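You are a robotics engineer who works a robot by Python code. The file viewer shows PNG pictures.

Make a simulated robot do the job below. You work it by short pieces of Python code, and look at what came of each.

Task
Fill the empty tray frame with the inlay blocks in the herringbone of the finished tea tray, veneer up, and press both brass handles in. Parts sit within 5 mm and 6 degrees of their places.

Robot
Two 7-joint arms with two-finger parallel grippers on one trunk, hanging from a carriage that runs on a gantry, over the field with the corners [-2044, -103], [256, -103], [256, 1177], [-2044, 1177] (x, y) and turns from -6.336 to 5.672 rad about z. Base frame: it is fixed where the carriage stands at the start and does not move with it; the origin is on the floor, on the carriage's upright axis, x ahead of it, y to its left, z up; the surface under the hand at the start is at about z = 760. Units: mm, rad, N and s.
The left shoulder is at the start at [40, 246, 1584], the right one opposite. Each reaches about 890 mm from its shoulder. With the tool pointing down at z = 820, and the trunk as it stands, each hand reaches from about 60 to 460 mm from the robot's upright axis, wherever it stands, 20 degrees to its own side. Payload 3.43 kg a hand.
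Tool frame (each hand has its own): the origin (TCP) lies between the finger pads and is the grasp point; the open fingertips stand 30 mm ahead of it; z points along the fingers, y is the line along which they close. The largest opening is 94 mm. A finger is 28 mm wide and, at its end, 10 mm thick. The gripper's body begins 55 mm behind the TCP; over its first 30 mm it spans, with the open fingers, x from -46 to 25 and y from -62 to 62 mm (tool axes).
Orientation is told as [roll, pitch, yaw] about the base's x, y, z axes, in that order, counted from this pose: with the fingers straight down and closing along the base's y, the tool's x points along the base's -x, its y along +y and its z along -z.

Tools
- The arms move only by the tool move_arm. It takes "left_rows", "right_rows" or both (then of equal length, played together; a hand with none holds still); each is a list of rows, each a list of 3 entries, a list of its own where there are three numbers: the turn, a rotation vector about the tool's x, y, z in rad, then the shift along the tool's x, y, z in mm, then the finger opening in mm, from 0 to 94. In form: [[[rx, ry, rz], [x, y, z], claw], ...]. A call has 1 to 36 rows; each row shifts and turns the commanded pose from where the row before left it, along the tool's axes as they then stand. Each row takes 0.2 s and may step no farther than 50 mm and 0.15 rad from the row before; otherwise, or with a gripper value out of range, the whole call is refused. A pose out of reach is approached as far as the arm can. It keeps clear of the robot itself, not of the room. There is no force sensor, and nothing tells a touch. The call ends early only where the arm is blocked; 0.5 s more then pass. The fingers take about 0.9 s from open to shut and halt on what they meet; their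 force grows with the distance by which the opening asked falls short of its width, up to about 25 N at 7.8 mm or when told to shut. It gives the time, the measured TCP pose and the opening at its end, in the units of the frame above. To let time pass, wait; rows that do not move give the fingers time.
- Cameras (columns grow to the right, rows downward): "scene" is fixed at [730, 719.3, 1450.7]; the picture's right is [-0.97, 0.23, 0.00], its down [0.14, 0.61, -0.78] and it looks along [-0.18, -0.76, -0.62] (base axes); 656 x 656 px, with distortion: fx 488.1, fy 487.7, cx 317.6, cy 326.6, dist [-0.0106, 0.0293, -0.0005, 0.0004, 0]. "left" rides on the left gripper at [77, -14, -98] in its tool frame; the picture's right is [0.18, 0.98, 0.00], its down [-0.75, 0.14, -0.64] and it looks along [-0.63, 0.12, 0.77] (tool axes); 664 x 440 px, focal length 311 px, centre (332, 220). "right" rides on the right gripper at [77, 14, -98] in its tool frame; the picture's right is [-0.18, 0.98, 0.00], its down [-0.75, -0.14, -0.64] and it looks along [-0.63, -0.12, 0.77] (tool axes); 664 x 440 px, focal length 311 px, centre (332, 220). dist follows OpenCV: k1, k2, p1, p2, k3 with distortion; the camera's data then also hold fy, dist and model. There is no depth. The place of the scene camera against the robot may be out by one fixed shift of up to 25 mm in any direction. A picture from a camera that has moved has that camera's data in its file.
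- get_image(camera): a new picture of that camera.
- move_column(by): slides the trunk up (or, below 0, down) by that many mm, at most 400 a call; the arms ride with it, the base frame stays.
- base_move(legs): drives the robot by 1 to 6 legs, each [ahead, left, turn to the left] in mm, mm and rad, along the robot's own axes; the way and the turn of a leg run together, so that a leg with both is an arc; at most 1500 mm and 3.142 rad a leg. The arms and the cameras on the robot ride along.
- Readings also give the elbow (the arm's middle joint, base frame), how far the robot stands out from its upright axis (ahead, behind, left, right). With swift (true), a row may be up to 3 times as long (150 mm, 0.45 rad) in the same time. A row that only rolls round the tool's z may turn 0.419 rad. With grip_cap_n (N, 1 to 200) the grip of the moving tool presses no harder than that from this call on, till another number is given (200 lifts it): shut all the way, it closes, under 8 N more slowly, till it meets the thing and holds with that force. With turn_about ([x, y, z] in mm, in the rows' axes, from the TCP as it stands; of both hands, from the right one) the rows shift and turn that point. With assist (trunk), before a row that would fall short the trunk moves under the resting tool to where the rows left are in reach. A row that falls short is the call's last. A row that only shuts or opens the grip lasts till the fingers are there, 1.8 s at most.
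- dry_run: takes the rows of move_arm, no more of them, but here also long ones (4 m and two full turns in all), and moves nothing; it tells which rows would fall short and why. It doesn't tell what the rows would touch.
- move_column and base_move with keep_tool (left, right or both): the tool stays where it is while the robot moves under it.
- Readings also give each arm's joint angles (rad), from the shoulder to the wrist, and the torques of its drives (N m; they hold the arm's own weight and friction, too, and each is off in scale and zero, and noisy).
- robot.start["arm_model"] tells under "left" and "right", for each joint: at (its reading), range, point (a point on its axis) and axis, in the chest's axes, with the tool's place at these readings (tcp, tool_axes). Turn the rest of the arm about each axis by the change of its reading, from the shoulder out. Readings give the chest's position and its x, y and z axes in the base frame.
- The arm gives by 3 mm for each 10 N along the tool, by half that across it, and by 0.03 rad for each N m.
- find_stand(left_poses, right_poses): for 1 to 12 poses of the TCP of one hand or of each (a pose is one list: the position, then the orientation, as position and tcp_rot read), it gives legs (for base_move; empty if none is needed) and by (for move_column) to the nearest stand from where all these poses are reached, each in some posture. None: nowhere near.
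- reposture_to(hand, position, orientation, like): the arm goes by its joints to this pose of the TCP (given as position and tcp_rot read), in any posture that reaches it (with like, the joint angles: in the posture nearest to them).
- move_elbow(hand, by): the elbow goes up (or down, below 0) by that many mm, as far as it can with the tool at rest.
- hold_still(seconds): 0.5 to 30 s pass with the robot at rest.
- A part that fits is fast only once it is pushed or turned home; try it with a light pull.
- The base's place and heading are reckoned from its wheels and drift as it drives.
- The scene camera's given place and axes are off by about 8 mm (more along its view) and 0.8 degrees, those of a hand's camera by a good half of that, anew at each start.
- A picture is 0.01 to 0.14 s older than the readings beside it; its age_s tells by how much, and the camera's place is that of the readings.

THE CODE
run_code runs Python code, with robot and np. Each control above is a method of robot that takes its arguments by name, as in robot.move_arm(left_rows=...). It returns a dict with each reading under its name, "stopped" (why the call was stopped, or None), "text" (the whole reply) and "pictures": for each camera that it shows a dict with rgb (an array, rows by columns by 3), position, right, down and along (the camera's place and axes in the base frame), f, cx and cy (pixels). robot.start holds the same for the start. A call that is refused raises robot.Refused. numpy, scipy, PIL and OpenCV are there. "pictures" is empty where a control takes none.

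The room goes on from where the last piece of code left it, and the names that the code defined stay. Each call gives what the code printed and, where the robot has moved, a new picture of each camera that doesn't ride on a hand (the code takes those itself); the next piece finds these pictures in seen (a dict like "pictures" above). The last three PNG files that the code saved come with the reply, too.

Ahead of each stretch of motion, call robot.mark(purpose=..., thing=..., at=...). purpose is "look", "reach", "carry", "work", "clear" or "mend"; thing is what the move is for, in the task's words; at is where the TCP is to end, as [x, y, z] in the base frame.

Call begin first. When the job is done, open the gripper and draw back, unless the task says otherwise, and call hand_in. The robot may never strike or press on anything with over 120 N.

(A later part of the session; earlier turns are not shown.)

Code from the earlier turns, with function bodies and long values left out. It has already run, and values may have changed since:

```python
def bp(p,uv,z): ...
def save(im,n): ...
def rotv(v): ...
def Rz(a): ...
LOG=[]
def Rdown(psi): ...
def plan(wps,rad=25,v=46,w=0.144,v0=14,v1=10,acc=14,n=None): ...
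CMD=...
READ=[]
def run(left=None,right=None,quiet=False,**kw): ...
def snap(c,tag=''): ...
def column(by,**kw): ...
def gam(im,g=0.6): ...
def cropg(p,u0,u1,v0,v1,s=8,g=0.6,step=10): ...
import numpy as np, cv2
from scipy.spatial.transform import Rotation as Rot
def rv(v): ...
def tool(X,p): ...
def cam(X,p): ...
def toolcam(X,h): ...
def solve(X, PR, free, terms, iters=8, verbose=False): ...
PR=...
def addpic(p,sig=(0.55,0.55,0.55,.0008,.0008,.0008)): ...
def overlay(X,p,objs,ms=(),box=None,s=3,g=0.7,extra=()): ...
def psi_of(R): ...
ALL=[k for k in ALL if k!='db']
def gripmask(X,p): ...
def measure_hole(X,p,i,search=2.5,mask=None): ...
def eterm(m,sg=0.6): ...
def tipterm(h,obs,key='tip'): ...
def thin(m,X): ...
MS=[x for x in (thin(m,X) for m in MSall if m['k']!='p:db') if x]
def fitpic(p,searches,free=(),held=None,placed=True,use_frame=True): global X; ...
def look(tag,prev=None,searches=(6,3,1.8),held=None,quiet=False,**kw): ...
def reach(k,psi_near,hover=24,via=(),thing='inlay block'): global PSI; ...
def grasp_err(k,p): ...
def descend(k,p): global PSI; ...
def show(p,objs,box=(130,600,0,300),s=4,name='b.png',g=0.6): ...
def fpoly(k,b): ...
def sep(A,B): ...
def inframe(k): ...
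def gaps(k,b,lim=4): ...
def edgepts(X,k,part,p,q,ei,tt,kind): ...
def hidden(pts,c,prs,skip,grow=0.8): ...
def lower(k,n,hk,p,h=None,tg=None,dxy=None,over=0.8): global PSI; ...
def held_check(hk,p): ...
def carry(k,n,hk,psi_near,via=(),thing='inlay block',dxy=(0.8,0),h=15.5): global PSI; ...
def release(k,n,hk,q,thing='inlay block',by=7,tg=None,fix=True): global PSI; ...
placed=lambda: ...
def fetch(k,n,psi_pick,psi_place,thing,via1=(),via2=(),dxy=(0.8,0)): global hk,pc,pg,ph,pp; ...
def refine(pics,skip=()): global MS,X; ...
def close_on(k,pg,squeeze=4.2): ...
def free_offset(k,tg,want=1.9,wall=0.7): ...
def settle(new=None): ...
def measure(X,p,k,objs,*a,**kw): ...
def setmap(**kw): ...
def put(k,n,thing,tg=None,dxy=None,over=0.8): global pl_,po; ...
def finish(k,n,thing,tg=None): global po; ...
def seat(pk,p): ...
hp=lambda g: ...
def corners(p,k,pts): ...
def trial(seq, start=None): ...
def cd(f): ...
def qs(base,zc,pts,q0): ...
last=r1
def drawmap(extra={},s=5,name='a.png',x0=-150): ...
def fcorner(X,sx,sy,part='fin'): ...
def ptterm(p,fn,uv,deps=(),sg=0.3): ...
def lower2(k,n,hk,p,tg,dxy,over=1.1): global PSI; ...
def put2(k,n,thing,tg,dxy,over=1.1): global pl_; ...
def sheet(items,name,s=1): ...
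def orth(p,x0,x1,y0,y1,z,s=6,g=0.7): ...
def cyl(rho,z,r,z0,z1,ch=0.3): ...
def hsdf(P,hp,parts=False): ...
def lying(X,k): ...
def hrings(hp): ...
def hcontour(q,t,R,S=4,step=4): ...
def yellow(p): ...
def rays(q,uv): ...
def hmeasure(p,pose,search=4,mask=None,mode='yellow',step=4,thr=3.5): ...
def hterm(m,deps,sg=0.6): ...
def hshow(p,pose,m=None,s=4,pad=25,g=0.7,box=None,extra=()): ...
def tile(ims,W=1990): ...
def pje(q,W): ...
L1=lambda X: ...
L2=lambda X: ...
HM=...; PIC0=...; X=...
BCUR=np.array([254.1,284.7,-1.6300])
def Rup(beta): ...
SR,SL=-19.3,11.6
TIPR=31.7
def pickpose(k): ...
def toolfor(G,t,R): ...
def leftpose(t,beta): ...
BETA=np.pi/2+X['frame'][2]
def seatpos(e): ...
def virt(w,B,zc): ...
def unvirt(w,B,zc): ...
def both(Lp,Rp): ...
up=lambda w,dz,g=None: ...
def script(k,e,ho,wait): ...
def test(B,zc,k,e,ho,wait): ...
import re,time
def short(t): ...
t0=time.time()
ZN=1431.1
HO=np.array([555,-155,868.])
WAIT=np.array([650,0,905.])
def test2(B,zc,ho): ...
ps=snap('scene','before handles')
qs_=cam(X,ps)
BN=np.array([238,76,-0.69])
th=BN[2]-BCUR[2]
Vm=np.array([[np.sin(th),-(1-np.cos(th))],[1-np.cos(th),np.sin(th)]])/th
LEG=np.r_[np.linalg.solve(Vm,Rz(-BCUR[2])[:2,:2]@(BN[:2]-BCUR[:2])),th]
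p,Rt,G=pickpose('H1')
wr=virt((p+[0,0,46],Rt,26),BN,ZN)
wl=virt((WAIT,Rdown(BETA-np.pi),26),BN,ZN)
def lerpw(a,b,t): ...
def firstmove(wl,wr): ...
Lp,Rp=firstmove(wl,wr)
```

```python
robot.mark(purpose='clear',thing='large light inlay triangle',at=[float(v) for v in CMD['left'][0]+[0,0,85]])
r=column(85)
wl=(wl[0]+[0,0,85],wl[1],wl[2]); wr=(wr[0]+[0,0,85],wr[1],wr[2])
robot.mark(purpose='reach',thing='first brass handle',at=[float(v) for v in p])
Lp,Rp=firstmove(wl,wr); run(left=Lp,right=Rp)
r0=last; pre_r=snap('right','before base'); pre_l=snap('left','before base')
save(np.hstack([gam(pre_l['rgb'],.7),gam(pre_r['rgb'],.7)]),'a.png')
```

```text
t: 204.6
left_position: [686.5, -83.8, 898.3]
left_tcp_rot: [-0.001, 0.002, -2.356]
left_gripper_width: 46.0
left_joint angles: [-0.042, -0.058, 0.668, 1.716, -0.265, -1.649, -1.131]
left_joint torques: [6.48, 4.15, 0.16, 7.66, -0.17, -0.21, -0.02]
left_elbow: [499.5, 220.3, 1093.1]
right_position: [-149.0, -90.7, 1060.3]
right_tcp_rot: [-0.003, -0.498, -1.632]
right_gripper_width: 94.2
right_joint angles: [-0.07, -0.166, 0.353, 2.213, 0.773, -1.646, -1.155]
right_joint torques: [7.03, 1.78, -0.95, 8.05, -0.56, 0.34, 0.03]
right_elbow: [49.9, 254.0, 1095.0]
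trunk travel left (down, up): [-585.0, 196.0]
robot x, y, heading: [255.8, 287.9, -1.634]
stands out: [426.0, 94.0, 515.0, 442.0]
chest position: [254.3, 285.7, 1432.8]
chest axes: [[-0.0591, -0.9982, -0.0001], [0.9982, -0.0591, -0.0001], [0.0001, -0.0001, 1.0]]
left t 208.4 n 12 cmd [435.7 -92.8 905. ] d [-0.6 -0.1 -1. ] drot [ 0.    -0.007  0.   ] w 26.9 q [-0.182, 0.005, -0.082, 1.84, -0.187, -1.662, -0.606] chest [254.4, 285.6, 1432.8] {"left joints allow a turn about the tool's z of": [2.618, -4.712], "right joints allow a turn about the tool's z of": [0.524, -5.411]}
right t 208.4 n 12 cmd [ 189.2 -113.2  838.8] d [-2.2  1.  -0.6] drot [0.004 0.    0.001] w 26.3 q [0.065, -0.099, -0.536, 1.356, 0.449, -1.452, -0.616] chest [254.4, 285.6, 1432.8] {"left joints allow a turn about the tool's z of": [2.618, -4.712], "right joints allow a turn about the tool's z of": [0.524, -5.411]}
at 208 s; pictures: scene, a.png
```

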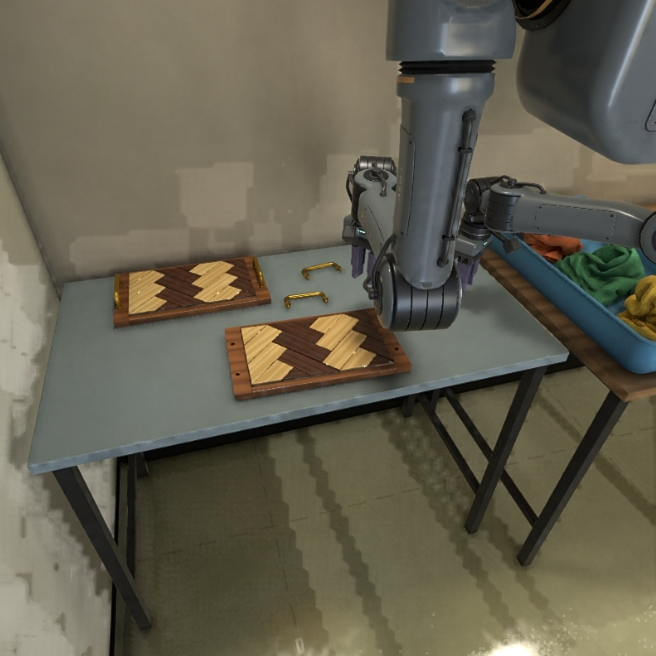

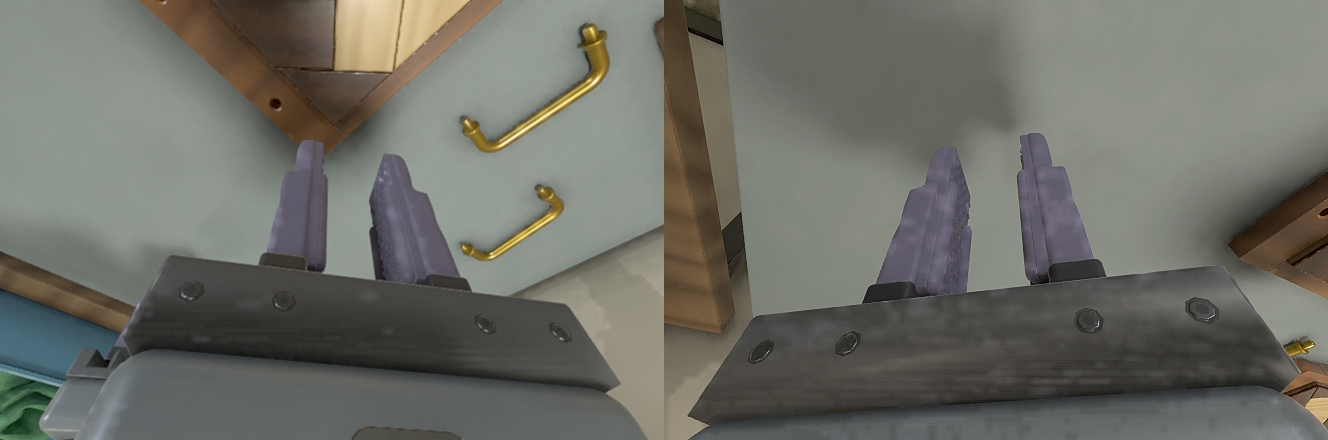

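```python
r1=robot.base_move(legs=[[float(v) for v in LEG]]); last=r1; print(r1['text'])
ax=np.array(r1['chest axes']); hd=np.arctan2(ax[0,1]-ax[1,0],ax[0,0]+ax[1,1]); print('heading',hd)
# rigid motion from all position readings
keys=('left_position','right_position','chest position'); A=np.array([r0[k_] for k_ in keys]); Bq=np.array([r1[k_] for k_ in keys]); Rr=Rz(hd-BCUR[2]); tr=(Bq-A@Rr.T); print(tr.round(1)); tr=tr.mean(0)*[1,1,0]
for h in CMD: CMD[h]=(Rr@CMD[h][0]+tr,Rr@CMD[h][1],CMD[h][2])
BCUR=np.r_[(Rr@np.r_[BCUR[:2],0]+tr)[:2],hd]; ZC=1432; PSI=psi_of(CMD['left'][1]); READ.append((dict(CMD),r1)); print(BCUR,CMD['left'][0],CMD['right'][0],PSI,psi_of(CMD['right'][1]))
hr1=snap('right','H1 high'); hl1=snap('left','wait'); addpic(hr1); addpic(hl1)
save(np.hstack([gam(hl1['rgb'],.7),gam(hr1['rgb'],.7)]),'a.png')
```

```text
t: 211.4
left_position: [649.1, -3.3, 905.8]
left_tcp_rot: [0.005, 0.007, -1.568]
left_gripper_width: 26.9
left_joint angles: [-0.182, 0.003, -0.082, 1.843, -0.187, -1.663, -0.606]
left_joint torques: [5.88, -0.81, -0.14, 7.35, -0.08, -0.14, 0.03]
left_elbow: [402.5, 261.9, 1089.7]
right_position: [517.4, -212.3, 838.0]
right_tcp_rot: [0.001, 0.003, 0.016]
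right_gripper_width: 26.3
right_joint angles: [0.065, -0.099, -0.536, 1.356, 0.449, -1.452, -0.616]
right_joint torques: [9.56, -6.76, -0.08, 8.81, -0.05, 0.12, -0.05]
right_elbow: [177.4, -129.8, 1099.2]
trunk travel left (down, up): [-585.0, 196.0]
robot x, y, heading: [235.1, 79.0, -0.695]
stands out: [452.0, 94.0, 304.0, 309.0]
chest position: [237.8, 78.6, 1432.6]
chest axes: [[0.7679, -0.6406, 0.0], [0.6406, 0.7679, -0.0001], [0.0, 0.0001, 1.0]]
heading -0.6952632172526538
[[ 315.9 -298.1    1.8]
 [ 316.1 -296.1   -0.2]
 [ 316.4 -295.7   -0.2]]
[238.04828107  76.89146447  -0.69526322] [649.64257192  -1.27591838 905.        ] [ 519.53070942 -211.69411474  838.82145886] -1.5674516963984657 0.01505898202707418
at 211 s; pictures: scene, a.png
```

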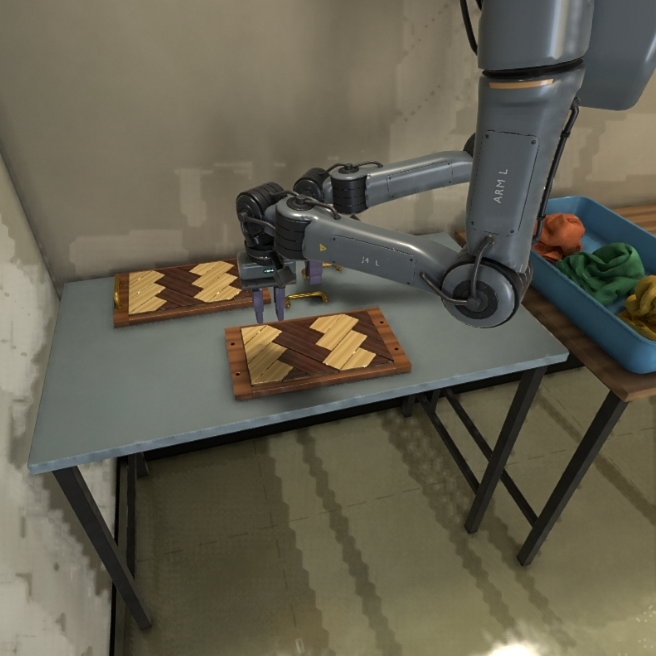

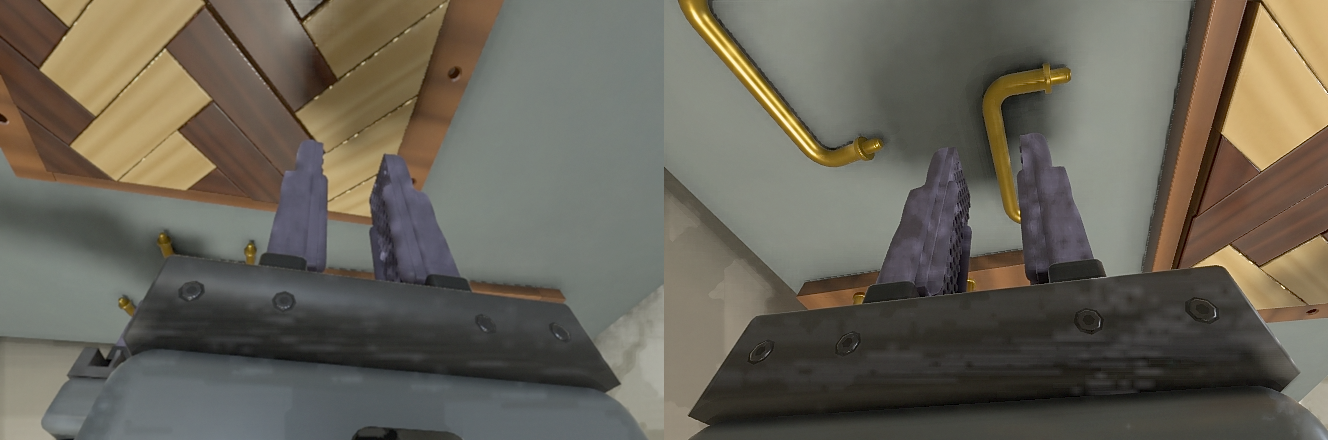

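```python
def tipo(p,h,box,s=9,key='tip'):
    im=cropg(p,*box,s=s,g=0.7); q=toolcam(X,h); wd=(p['read'][h+'_gripper_width']+X['gap'][0])/2; xs=X[key]
    for sg in(-1,1):
        P3=np.array([[xs[0],sg*wd,0],[xs[0],sg*wd,30],[xs[1],sg*wd,30],[xs[1],sg*wd,0]])
        cv2.polylines(im,[np.round(((pje(q,P3)-[box[0],box[2]])*s-.5)*16).astype(np.int32)],False,(0,255,0),1,cv2.LINE_AA,4)
    return im
save(tile([tipo(pre_r,'right',(250,400,120,230),s=6),tipo(pre_l,'left',(280,430,120,230),s=6),tipo(LOG[5],'right',(180,270,140,230),s=6),tipo(LOG[5],'right',(410,500,100,200),s=6),tipo(LOG[2],'right',(180,270,140,230),s=6)]),'a.png')
print(pre_r['read']['right_gripper_width'],LOG[5]['read']['right_gripper_width'],pre_l['read']['left_gripper_width'])
```

```text
26.3 94.2 26.9
at 211 s; pictures: a.png
```

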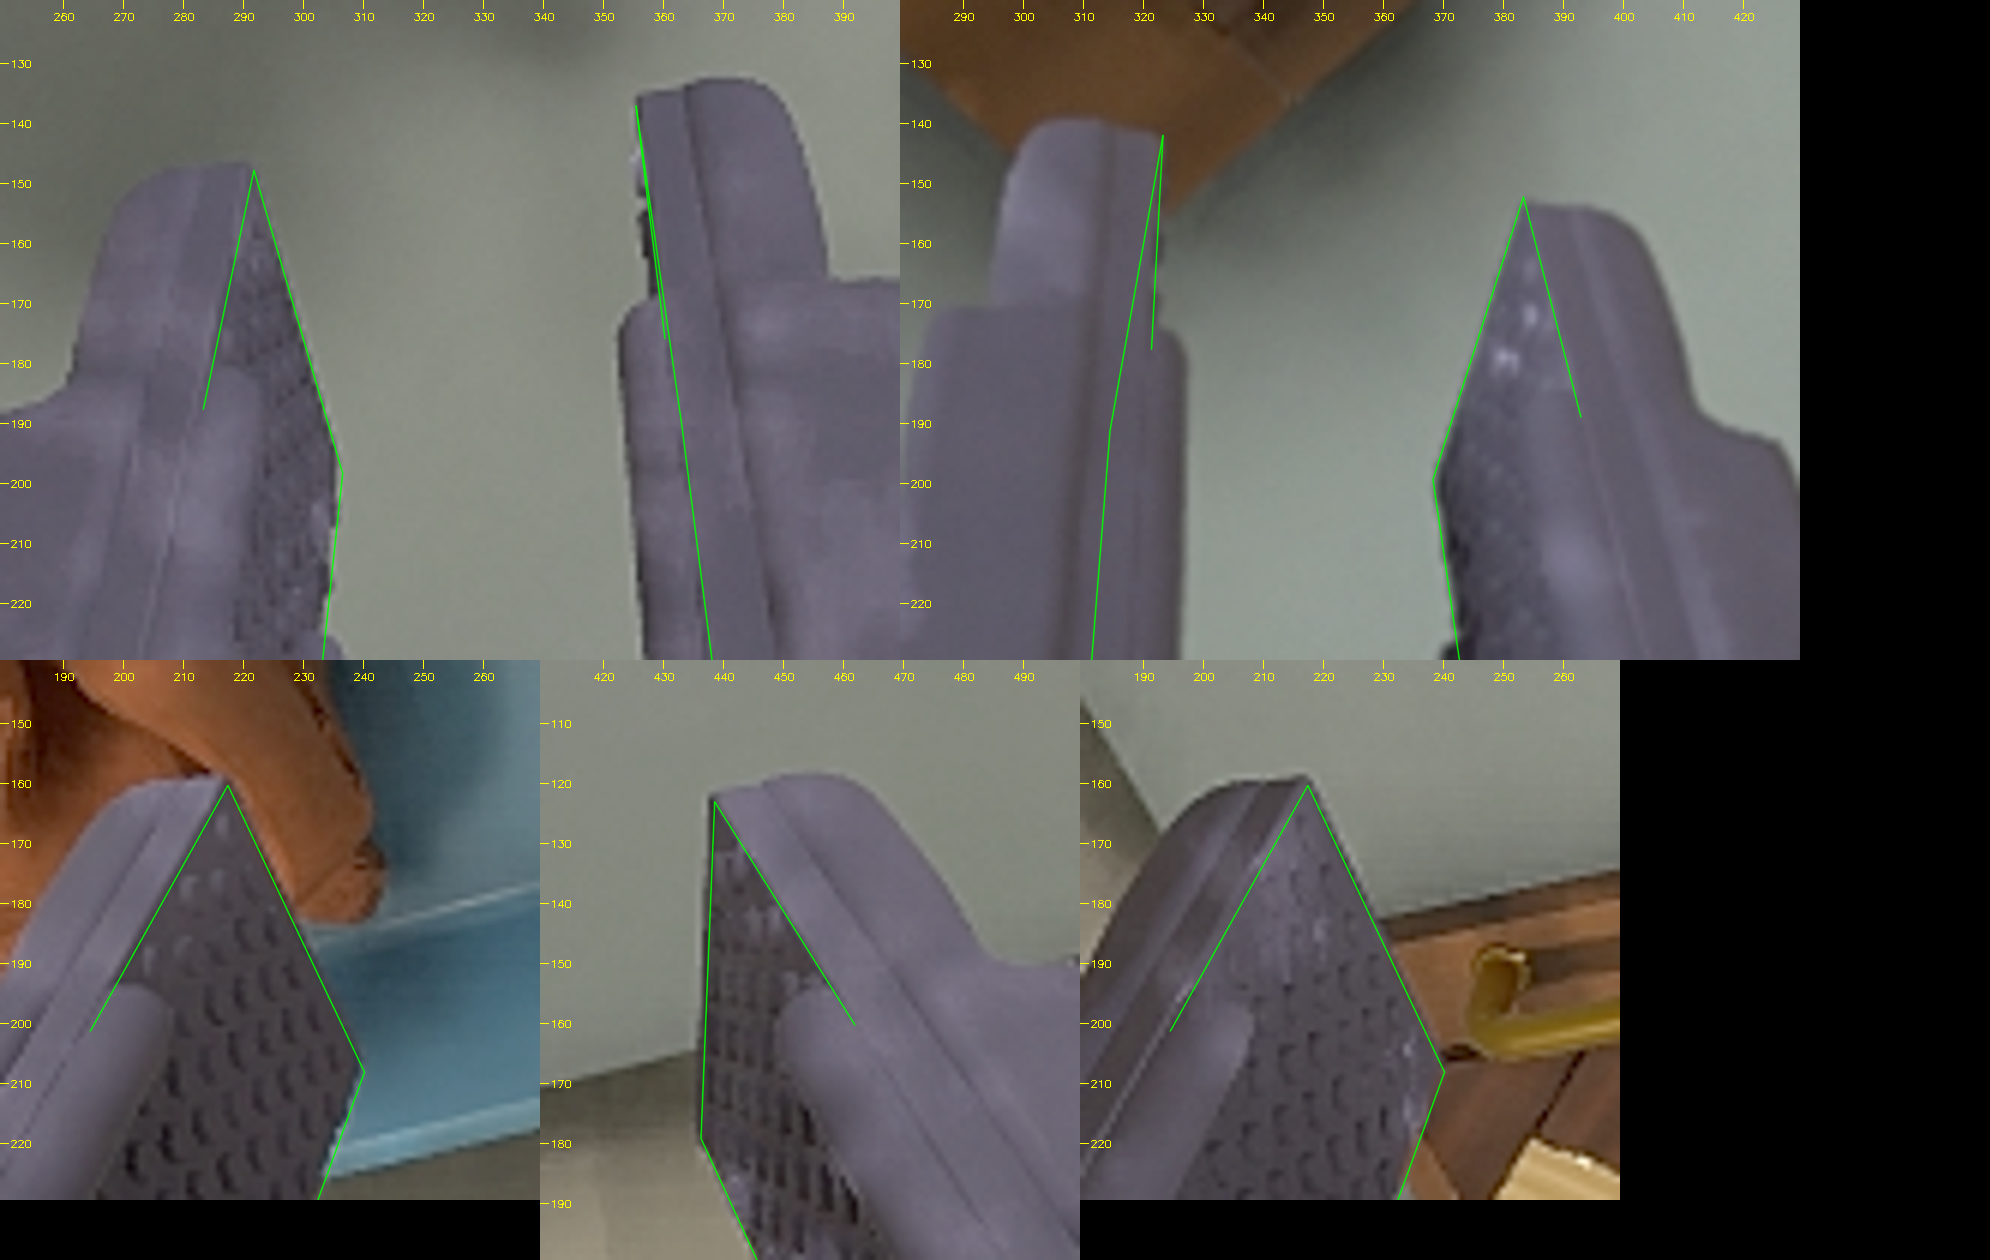

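```python
tipR=tipterm('right',[[26.3,-1,1,291.0,146.3],[26.3,-1,0,305.3,197.5],[26.3,1,1,355.2,135.5],[94.2,-1,1,217.3,158.3],[94.2,-1,0,240.0,208],[94.2,1,1,437.5,121.7],[94.2,1,0,435.8,179]])
X['base2']=np.zeros(3); PR['base2']=(np.zeros(3),np.array([2.5,2.5,.005])); hr1['base']='base2'; hl1['base']='base2'; addpic(pre_l); addpic(pre_r)
def frame_ms(p,search,extra_mask=None,holes_=range(4)):
    mk=gripmask(X,p)
    if extra_mask is not None: mk=mk|extra_mask
    ms=[]
    m=measure(X,p,'frame',ALL,search,part='out',mask=mk,step=12,crease=search<3.5); m=thin(m,X) if m else m
    if m: ms.append(m)
    ms+=[x for i in holes_ if (x:=measure_hole(X,p,i,min(search,3),mk))]
    return ms
def hmask(p):
    return gripmask(X,p)
NEW=[hr1,hl1,pre_l,pre_r]
Told=[eterm(m) for m in MS if m['p']['cam']=='right']+[hterm(m,[k_,'zt']) for k_,m in HM]
oldpics=sorted(set(d for t in Told for d in t[0] if d.startswith('pic')))
for se in (7,4,2.5,2):
    FM=[m for p_ in NEW for m in frame_ms(p_,se)]
    HN=[(k_,hmeasure(p_,L1 if k_=='H1' else L2,se,hmask(p_))) for p_ in NEW for k_ in('H1','H2')]; HN=[(k_,m) for k_,m in HN if m and len(m['uv'])>8]
    PRl=dict(PR)
    for k_ in oldpics:
        if k_ in PIC0 and k_!='pic2': PRl[k_]=(PIC0[k_],np.array([.3,.3,.3,.0005,.0005,.0005]))
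    T=[eterm(m) for m in FM]+[hterm(m,[k_,'zt']) for k_,m in HN]+[tipR]+Told
    X,sd,res=solve(X,PRl,['he_right','base2','H1','H2']+oldpics+['pic%d'%p_['idx'] for p_ in NEW],T,iters=3)
    print(se,'he',X['he_right'].round(3),'base2',X['base2'].round(4),sd['base2'].round(4),X['H1'].round(3),X['H2'].round(3))
print(sd['he_right'].round(4),[X['pic%d'%p_['idx']].round(3) for p_ in NEW]); print([(m['p']['idx'],m.get('k','H'),len(r_),float(np.median(np.abs(r_)).round(2))) for m,r_ in zip(FM+[m for _,m in HN],res)],res[len(FM)+len(HN)].round(1))
a=overlay(X,hr1,['frame']+placed(),[m for m in FM if m['p'] is hr1],box=(0,664,0,330),s=3); b=overlay(X,hl1,['frame']+placed(),[m for m in FM if m['p'] is hl1],box=(0,664,0,330),s=3)
save(np.vstack([a,b]),'a.png'); save(tile([hshow(m['p'],m['pose'],m,s=4,pad=10) for k_,m in HN]),'b.png')
```

```text
7 he [-4.041  0.987  6.485  0.006 -0.008 -0.003] base2 [ 0.4602  0.2068 -0.0005] [0.4194 0.6254 0.0008] [ 540.582 -210.979    0.021] [ 478.633 -327.007    0.207]
4 he [-4.026  0.983  6.484  0.006 -0.009 -0.003] base2 [ 0.4723  0.3855 -0.0008] [0.418  0.6027 0.0008] [ 540.584 -210.972    0.021] [ 478.637 -326.964    0.207]
2.5 he [-4.002  0.974  6.491  0.006 -0.009 -0.003] base2 [ 0.404   0.1006 -0.0004] [0.4183 0.6202 0.0008] [ 540.576 -210.987    0.021] [ 478.641 -326.94     0.207]
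2 he [-3.981  0.969  6.523  0.006 -0.009 -0.003] base2 [ 0.4199  0.1221 -0.0004] [0.4183 0.6191 0.0008] [ 540.568 -210.976    0.021] [ 478.649 -326.897    0.208]
[0.1935 0.1759 0.2283 0.0009 0.001  0.0008] [array([ 0.501,  0.187, -0.847, -0.001, -0.   ,  0.001]), array([-0.481, -0.181, -0.162, -0.   ,  0.   , -0.001]), array([-0.852, -0.092,  0.734, -0.001, -0.   , -0.001]), array([-0.149,  0.196,  0.202, -0.   , -0.001,  0.   ])]
[(117, 'frame', 41, 0.3), (118, 'frame', 30, 0.1), (118, 'hole', 12, 0.25), (116, 'frame', 27, 0.29), (116, 'hole', 12, 0.25), (115, 'frame', 17, 0.24), (117, 'H', 94, 0.25), (117, 'H', 107, 0.37), (118, 'H', 11, 0.18), (118, 'H', 10, 0.38), (116, 'H', 105, 0.34), (116, 'H', 62, 0.35), (115, 'H', 14, 0.33)] [ 0.1  0.3  0.6 -0.2 -0.3  0.4 -0.7  0.7 -0.5 -1.   0.7  0.3  0.  -0.7]
at 211 s; pictures: a.png, b.png
```

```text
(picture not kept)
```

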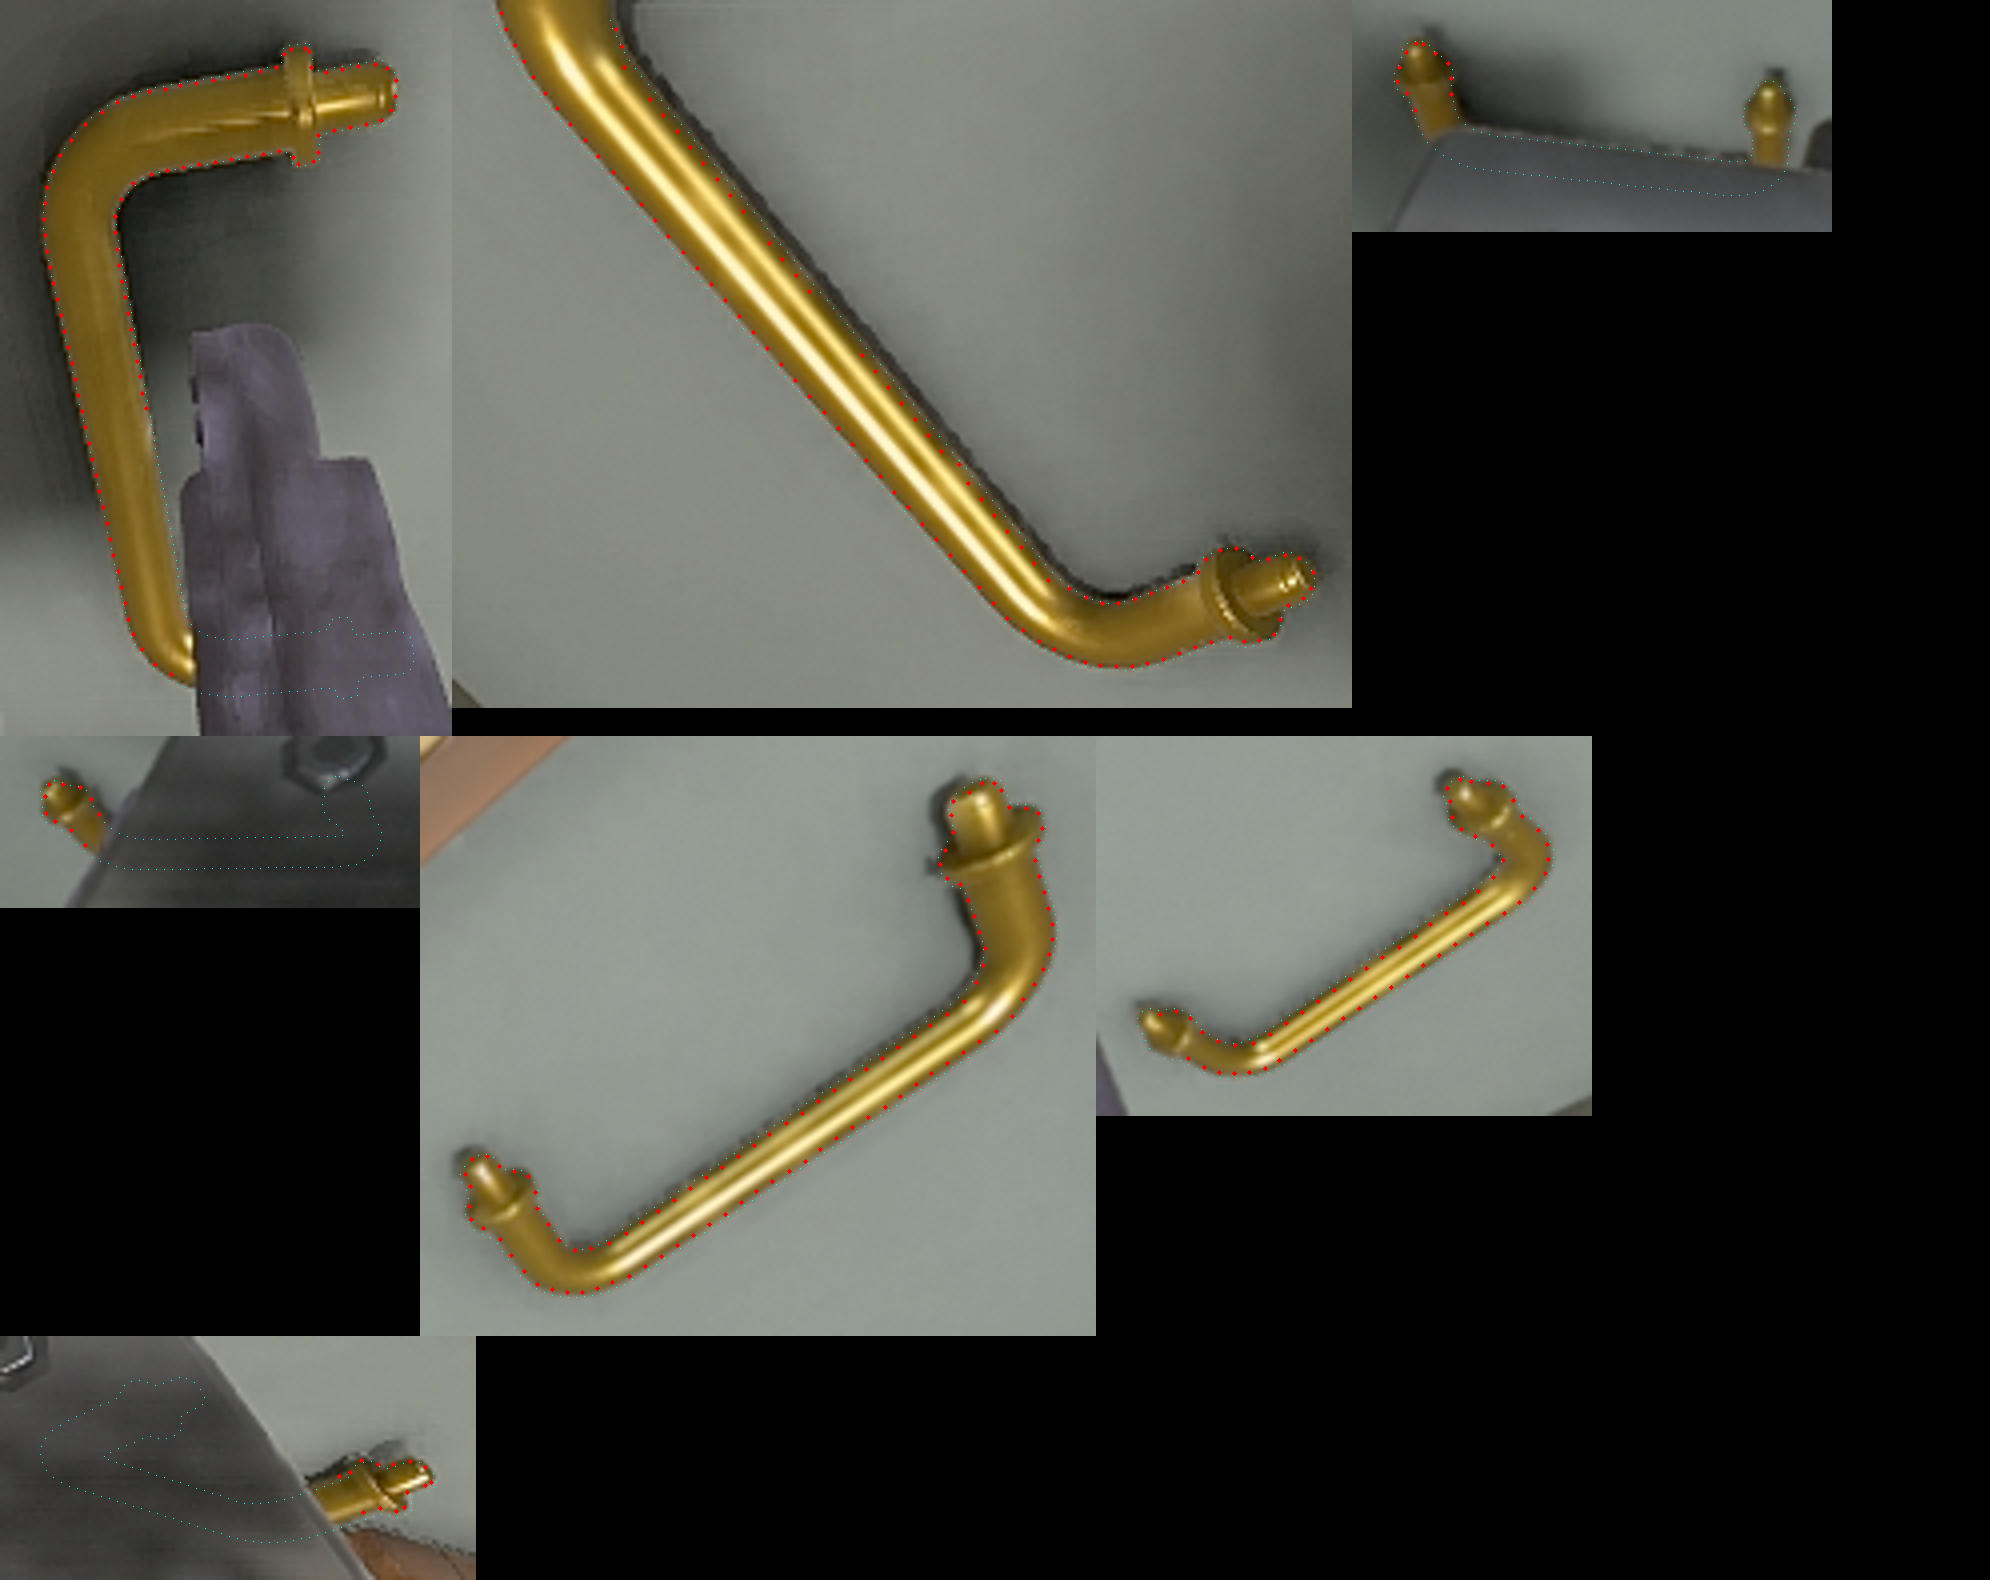

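```python
XR=X['tip'].mean()
def pickpose(k,over=0.4):
    t,R=lying(X,k); Rt=Rdown(X[k][2]); p=t+R[:,0]*SR-Rt[:,0]*XR; p[2]=X['zt'][0]+over+TIPR
    return p,Rt,(Rt.T@(t-p),Rt.T@R)
def snap2(h,tag,prev=None):
    p=snap(h,tag); p['base']='base2'; addpic(p,(.8,.8,.6,.001,.001,.0012)); k='pic%d'%p['idx']
    if prev is not None: X[k][:3]=0.5*(tool(X,prev)[0]+p['cmd'][h][0]-prev['cmd'][h][0]-tool(X,p)[0])
    return p
def lookH(h,tag,prev=None,hs=('H1','H2'),searches=(5,2.5,2),frame=True):
    global X
    p=snap2(h,tag,prev); kp='pic%d'%p['idx']; mk=gripmask(X,p); H0={k_:X[k_].copy() for k_ in hs}
    for se in searches:
        FM=frame_ms(p,se) if frame else []; HN=[(k_,hmeasure(p,(lambda X,k_=k_:lying(X,k_)),se,mk)) for k_ in hs]; HN=[(k_,m) for k_,m in HN if m and len(m['uv'])>8]
        PRl=dict(PR); PRl.update({k_:(H0[k_],np.array([.3,.3,.004])) for k_ in hs})
        X,sd,res=solve(X,PRl,[kp]+[k_ for k_,_ in HN],[eterm(m) for m in FM]+[hterm(m,[k_,'zt']) for k_,m in HN],iters=3)
    p['hm']=dict(HN); p['ms']=FM
    print(tag,X[kp].round(3),'sd',sd[kp][:3].round(2),'off',(tool(X,p)[0]-p['cmd'][h][0]).round(2),[(m.get('k','H'),len(r_),float(np.median(np.abs(r_)).round(2))) for m,r_ in zip(FM+[m for _,m in HN],res)]); return p
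def corrected(h,p,want,g):
    # command that brings the tool from where picture p shows it to the wanted pose
    t,R=tool(X,p); c=p['cmd'][h]; return (c[0]+want[0]-t,want[1]@R.T@c[1],g)
def perr(p,want): t,R=tool(X,p); return (t-want[0]).round(2),Rot.from_matrix(R@want[1].T).as_rotvec().round(4)
want=pickpose('H1'); print(perr(hr1,want))
c=corrected('right',hr1,want,21)
run(right=plan([CMD['right'],up(c,16),c],rad=8,v0=12,v1=4,acc=6))
hg=lookH('right','H1 grasp',prev=hr1); print(perr(hg,pickpose('H1')),last['right_joint torques'],hr1['read']['right_joint torques'])
save(hshow(hg,L1,hg['hm'].get('H1'),s=4,box=(220,520,0,290)),'a.png')
```

```text
(array([-3.73, -1.04, 45.43]), array([-0.0001,  0.0023, -0.0065]))
right t 212.8 n 5 cmd [ 523.3 -210.7  793.4] d [-2.9 -0.5 -1.1] drot [ 0.001  0.007 -0.005] w 21.0 q [0.089, -0.157, -0.463, 1.169, 0.386, -1.304, -0.609] chest [237.8, 78.5, 1432.6] {"right joints allow a turn about the tool's z of": [0.0, -5.236]}
H1 grasp [ 0.18   0.108 -0.201 -0.     0.    -0.   ] sd [0.22 0.13 0.13] off [-1.29 -0.83 -1.04] [('frame', 35, 0.35), ('H', 105, 0.2), ('H', 95, 0.09)]
(array([-0.13,  0.2 ,  0.13]), array([ 0.0011,  0.0036, -0.0028])) [9.9, -7.15, -0.7, 8.3, -0.01, 0.07, -0.04] [9.56, -6.76, -0.08, 8.81, -0.05, 0.12, -0.05]
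at 213 s; pictures: scene, a.png
```

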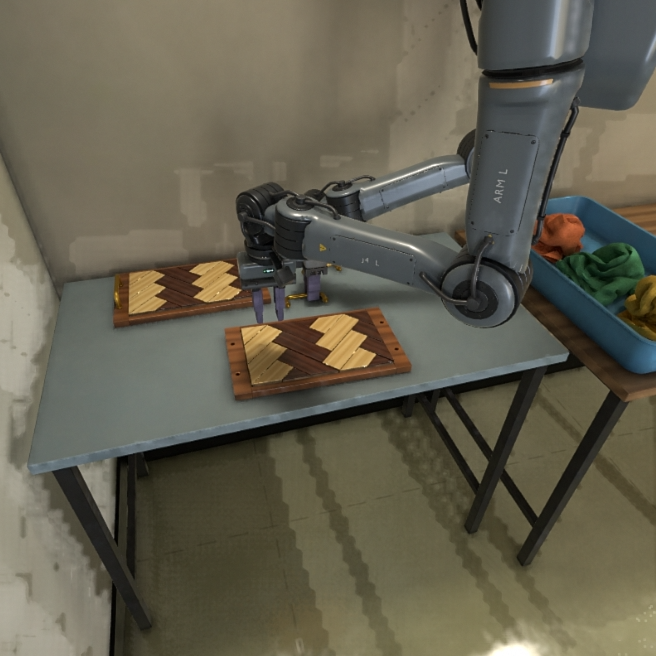

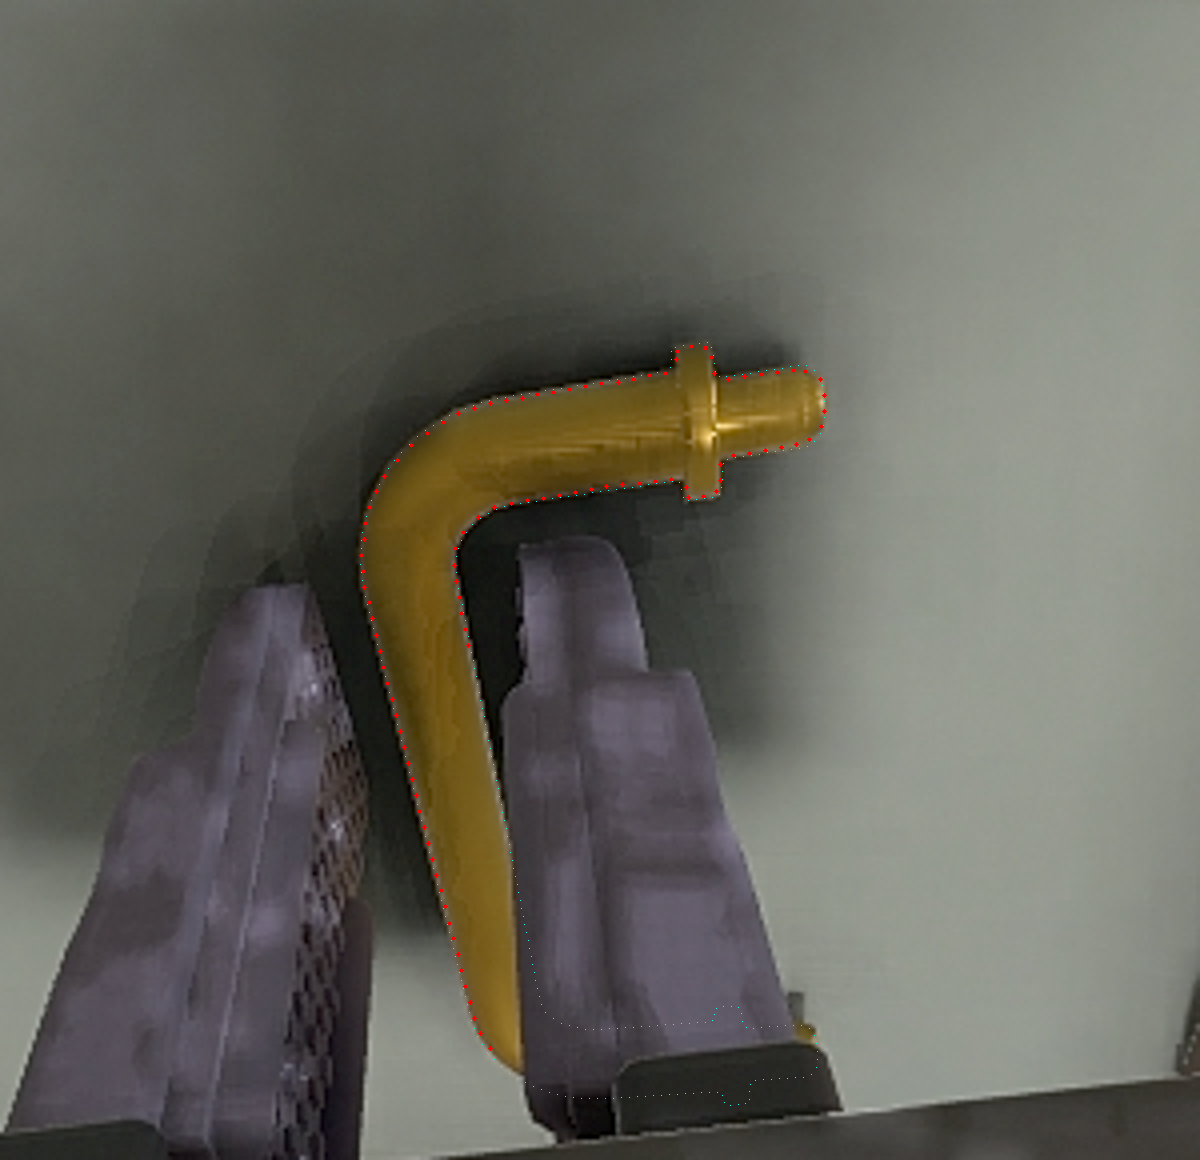

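```python
def heldpose(key,p):
    def f(X):
        t,R=tool(X,p); g=X[key]; return t+R@g[:3],R@GR[key]@rv(g[3:])
    return f
GR={}
def set_held(key,p,t,R,sig):
    tt,Rt=tool(X,p); GR[key]=Rt.T@R; X[key]=np.r_[Rt.T@(t-tt),0,0,0]; PR[key]=(X[key].copy(),np.array(sig,float))
def fit_heldH(key,p,searches=(4,2.5,2),mode='yellow',mask=None,keep=None,thr=3.5):
    global X
    mk=gripmask(X,p) if mask is None else mask
    for se in searches:
        m=hmeasure(p,heldpose(key,p),se,mk,mode=mode,step=3,thr=thr)
        if keep is not None: ok=keep(m); m.update({a:m[a][ok] for a in('uv','tt','P')})
        X,sd,res=solve(X,PR,[key],[hterm(m,[key])],iters=3)
    print(key,X[key].round(3),'sd',sd[key].round(3),len(res[0]),float(np.median(np.abs(res[0])).round(2))); return m
def Gof(key): return X[key][:3].copy(),GR[key]@rv(X[key][3:])
c=CMD['right']; run(right=[(c[0],c[1],4.0)])
hc=snap2('right','H1 closed',prev=hg); X['pic%d'%hc['idx']][:3]+=tool(X,hg)[0]-tool(X,hc)[0]
t,R=lying(X,'H1'); set_held('r:H1',hc,t,R,[.5,.6,.3,.02,.004,.01]); print(X['r:H1'].round(2))
m=fit_heldH('r:H1',hc)
save(hshow(hc,heldpose('r:H1',hc),m,s=4,box=(220,520,0,290)),'a.png')
```

```text
right t 213.9 n 1 cmd [ 523.3 -210.7  793.4] d [-2.8 -0.4 -1.1] drot [0.002 0.003 0.004] w 9.1 q [0.087, -0.157, -0.463, 1.169, 0.382, -1.304, -0.614] chest [237.8, 78.5, 1432.6] {"right joints allow a turn about the tool's z of": [0.0, -5.236]}
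[-18.76  -0.37  27.3    0.     0.     0.  ]
r:H1 [-17.561   0.061  27.233  -0.008  -0.001   0.003] sd [0.109 0.135 0.266 0.01  0.003 0.007] 92 0.14
at 214 s; pictures: scene, a.png
```

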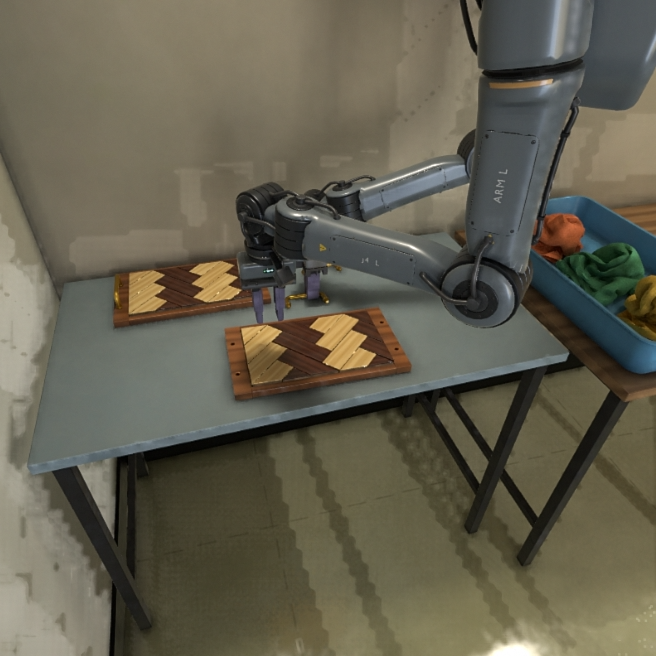

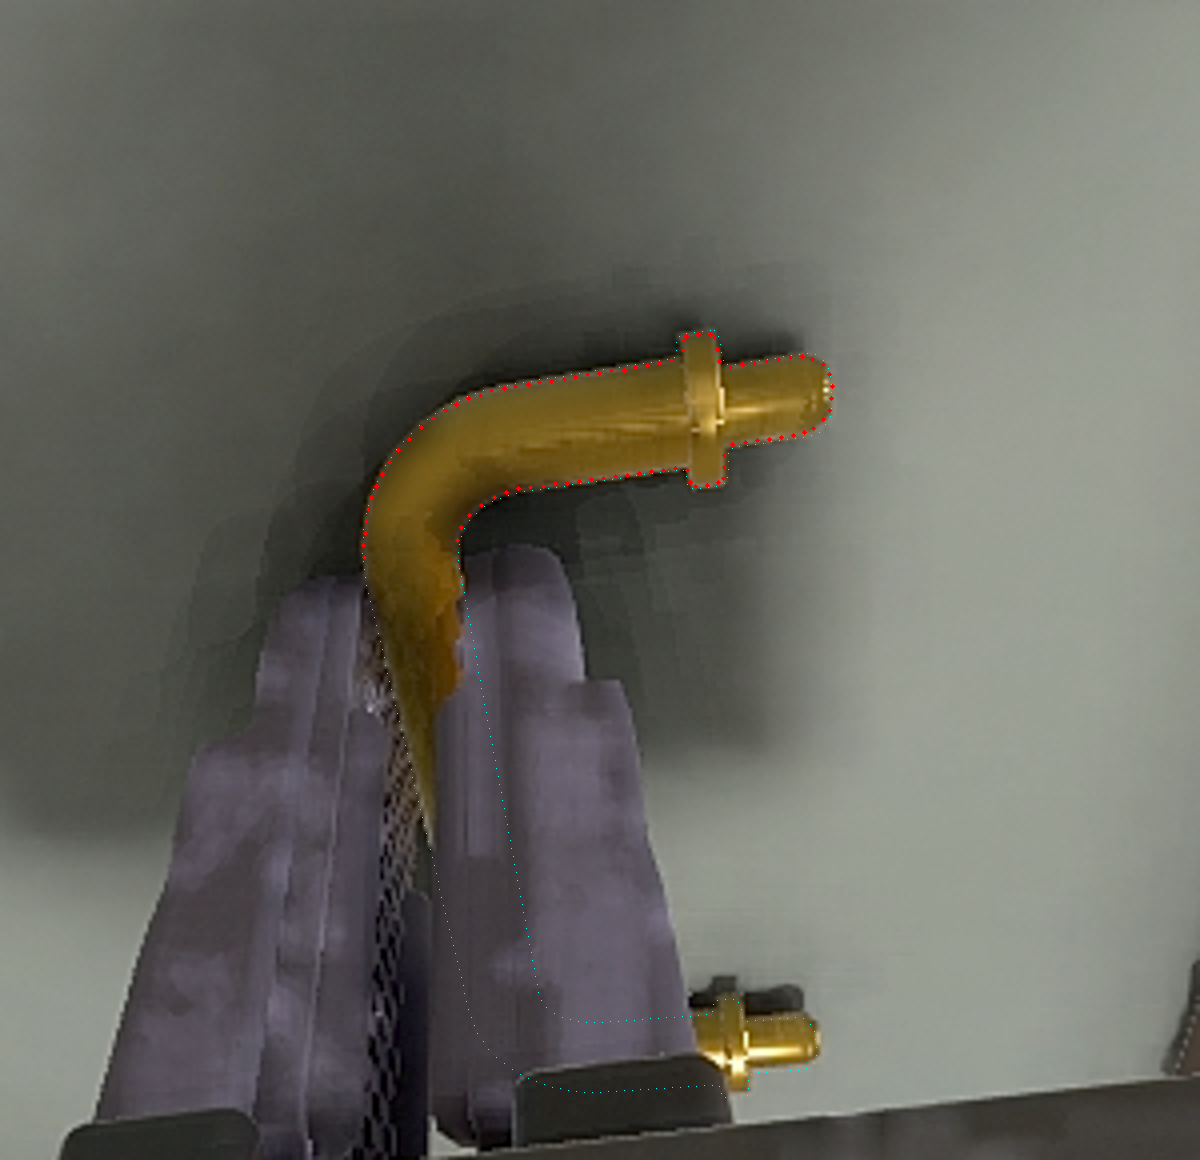

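```python
def fingerboxes(p,h,grow=0.):
    wd=(p['read'][h+'_gripper_width']+X['gap'][0])/2; x1,x0=X['tip']; B=[]
    for sg in(-1,1):
        for y0,y1,z0,z1 in((0,10,2,30),(-2,14,-45,4),(2,24,-70,-42)):
            ys=sorted([sg*(wd+y0),sg*(wd+y1)]); B.append(([x0-grow,ys[0]-grow,z0-grow],[x1+grow,ys[1]+grow,z1+grow]))
    return B
def blocked(c,P,boxes):
    d=P-c; out=np.zeros(len(P),bool)
    for lo,hi in boxes:
        a=(np.array(lo)-c)/d; b=(np.array(hi)-c)/d; t0=np.minimum(a,b).max(1); t1=np.maximum(a,b).min(1); out|=(t0<t1)&(t0<1)&(t1>0)
    return out
def bodymask(h):
    m=np.zeros((440,664),np.uint8); cv2.fillPoly(m,[np.array([(165,251),(570,300),(628,388),(664,440),(60,440),(120,335)] if h=='left' else [(85,312),(563,262),(640,370),(664,440),(0,440),(20,412)],np.int32)],1); return m
def clearpts(p,other=None,grow=1.0):
    h=p['cam']
    def keep(m):
        t,R=m['pose'](X); W=m['P']@R.T+t; c=cam(X,p)['position']; tt,Rt=tool(X,p)
        ok=~blocked(Rt.T@(c-tt),(W-tt)@Rt,fingerboxes(p,h,grow))
        if other is not None:
            o='left' if h=='right' else 'right'; tt,Rt=other; ok&=~blocked(Rt.T@(c-tt),(W-tt)@Rt,fingerboxes(p,o,grow+1.5))
        return ok
    return keep
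m=fit_heldH('r:H1',hc,searches=(2.5,2),mask=bodymask('right'),keep=clearpts(hc))
save(hshow(hc,heldpose('r:H1',hc),m,s=4,box=(220,520,0,290)),'a.png')
def handpts(w,h):
    g=[[x,y,z] for x in(-46,-10,25) for y in(-62,-30,0,30,62) for z in(-55,-85,-115)]+[[55*np.cos(a),55*np.sin(a),z] for a in np.arange(0,6.28,.785) for z in(-150,-190,-235)]
    g+=[[77+a,(-14 if h=='left' else 14)+b,-98+c] for a in(-22,22) for b in(-22,22) for c in(-25,15)]
    return np.array(g,float)@w[1].T+w[0]
def turnpath(key,ho):
    G=Gof(key); a=CMD['right']; b=toolfor(G,ho,Rup(BETA))+(a[2],)
    m=lerpw(up(a,22),b,0.45); m=(np.r_[m[0][:2],a[0][2]+0.8*(b[0][2]-a[0][2])],m[1],m[2])
    return plan([a,up(a,22),m,b],rad=[(10,40),150],v0=10,v1=10),G
SL=12.3
def report_path(Rp,Lp,G):
    for wr_,wl_ in zip(Rp+[Rp[-1]]*(len(Lp)-len(Rp)),Lp):
        A=handpts(wr_,'right'); Bq=handpts(wl_,'left'); Hh=np.vstack(hrings(X['hp']))@(wr_[1]@G[1]).T+wr_[0]+wr_[1]@G[0]
        print(wr_[0].round(),'hand low',A[:,2].min().round(),'handle low',Hh[:,2].min().round(),'max x',A[:,0].max().round(),'| L',wl_[0].round(),'apart',np.linalg.norm(A[:,None]-Bq[None],axis=2).min().round())
Rp,G=turnpath('r:H1',HO); hov=up(leftpose(HO,BETA)+(24,),27)
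Lq=plan([CMD['left'],up(hov,4)[:1]+hov[1:],hov][::2],v=30,v0=8,v1=6,acc=7,w=0.1); Lp=[CMD['left']]*(len(Rp)+1-len(Lq))+Lq
report_path(Rp,Lp,G); print(len(Rp),len(Lp),both(Lp,Rp+[Rp[-1]]*(len(Lp)-len(Rp))))
```

```text
r:H1 [-17.529   0.175  27.462  -0.009  -0.003   0.014] sd [0.1   0.084 0.216 0.007 0.002 0.003] 105 0.13
Traceback (most recent call last):
  File "code112", line 38, in <module>
    Rp,G=turnpath('r:H1',HO); hov=up(leftpose(HO,BETA)+(24,),27)
         ~~~~~~~~^^^^^^^^^^^
  File "code112", line 32, in turnpath
    return plan([a,up(a,22),m,b],rad=[(10,40),150],v0=10,v1=10),G
           ~~~~^^^^^^^^^^^^^^^^^^^^^^^^^^^^^^^^^^^^^^^^^^^^^^^^
  File "code12", line 25, in plan
    D,lerp=dense(wps,rad)
           ~~~~~^^^^^^^^^
  File "code12", line 17, in dense
    ri=rad[i-1] if np.ndim(rad) else rad
                   ~~~~~~~^^^^^
ValueError: setting an array element with a sequence. The requested array has an inhomogeneous shape after 1 dimensions. The detected shape was (2,) + inhomogeneous part.
at 214 s; pictures: a.png
```

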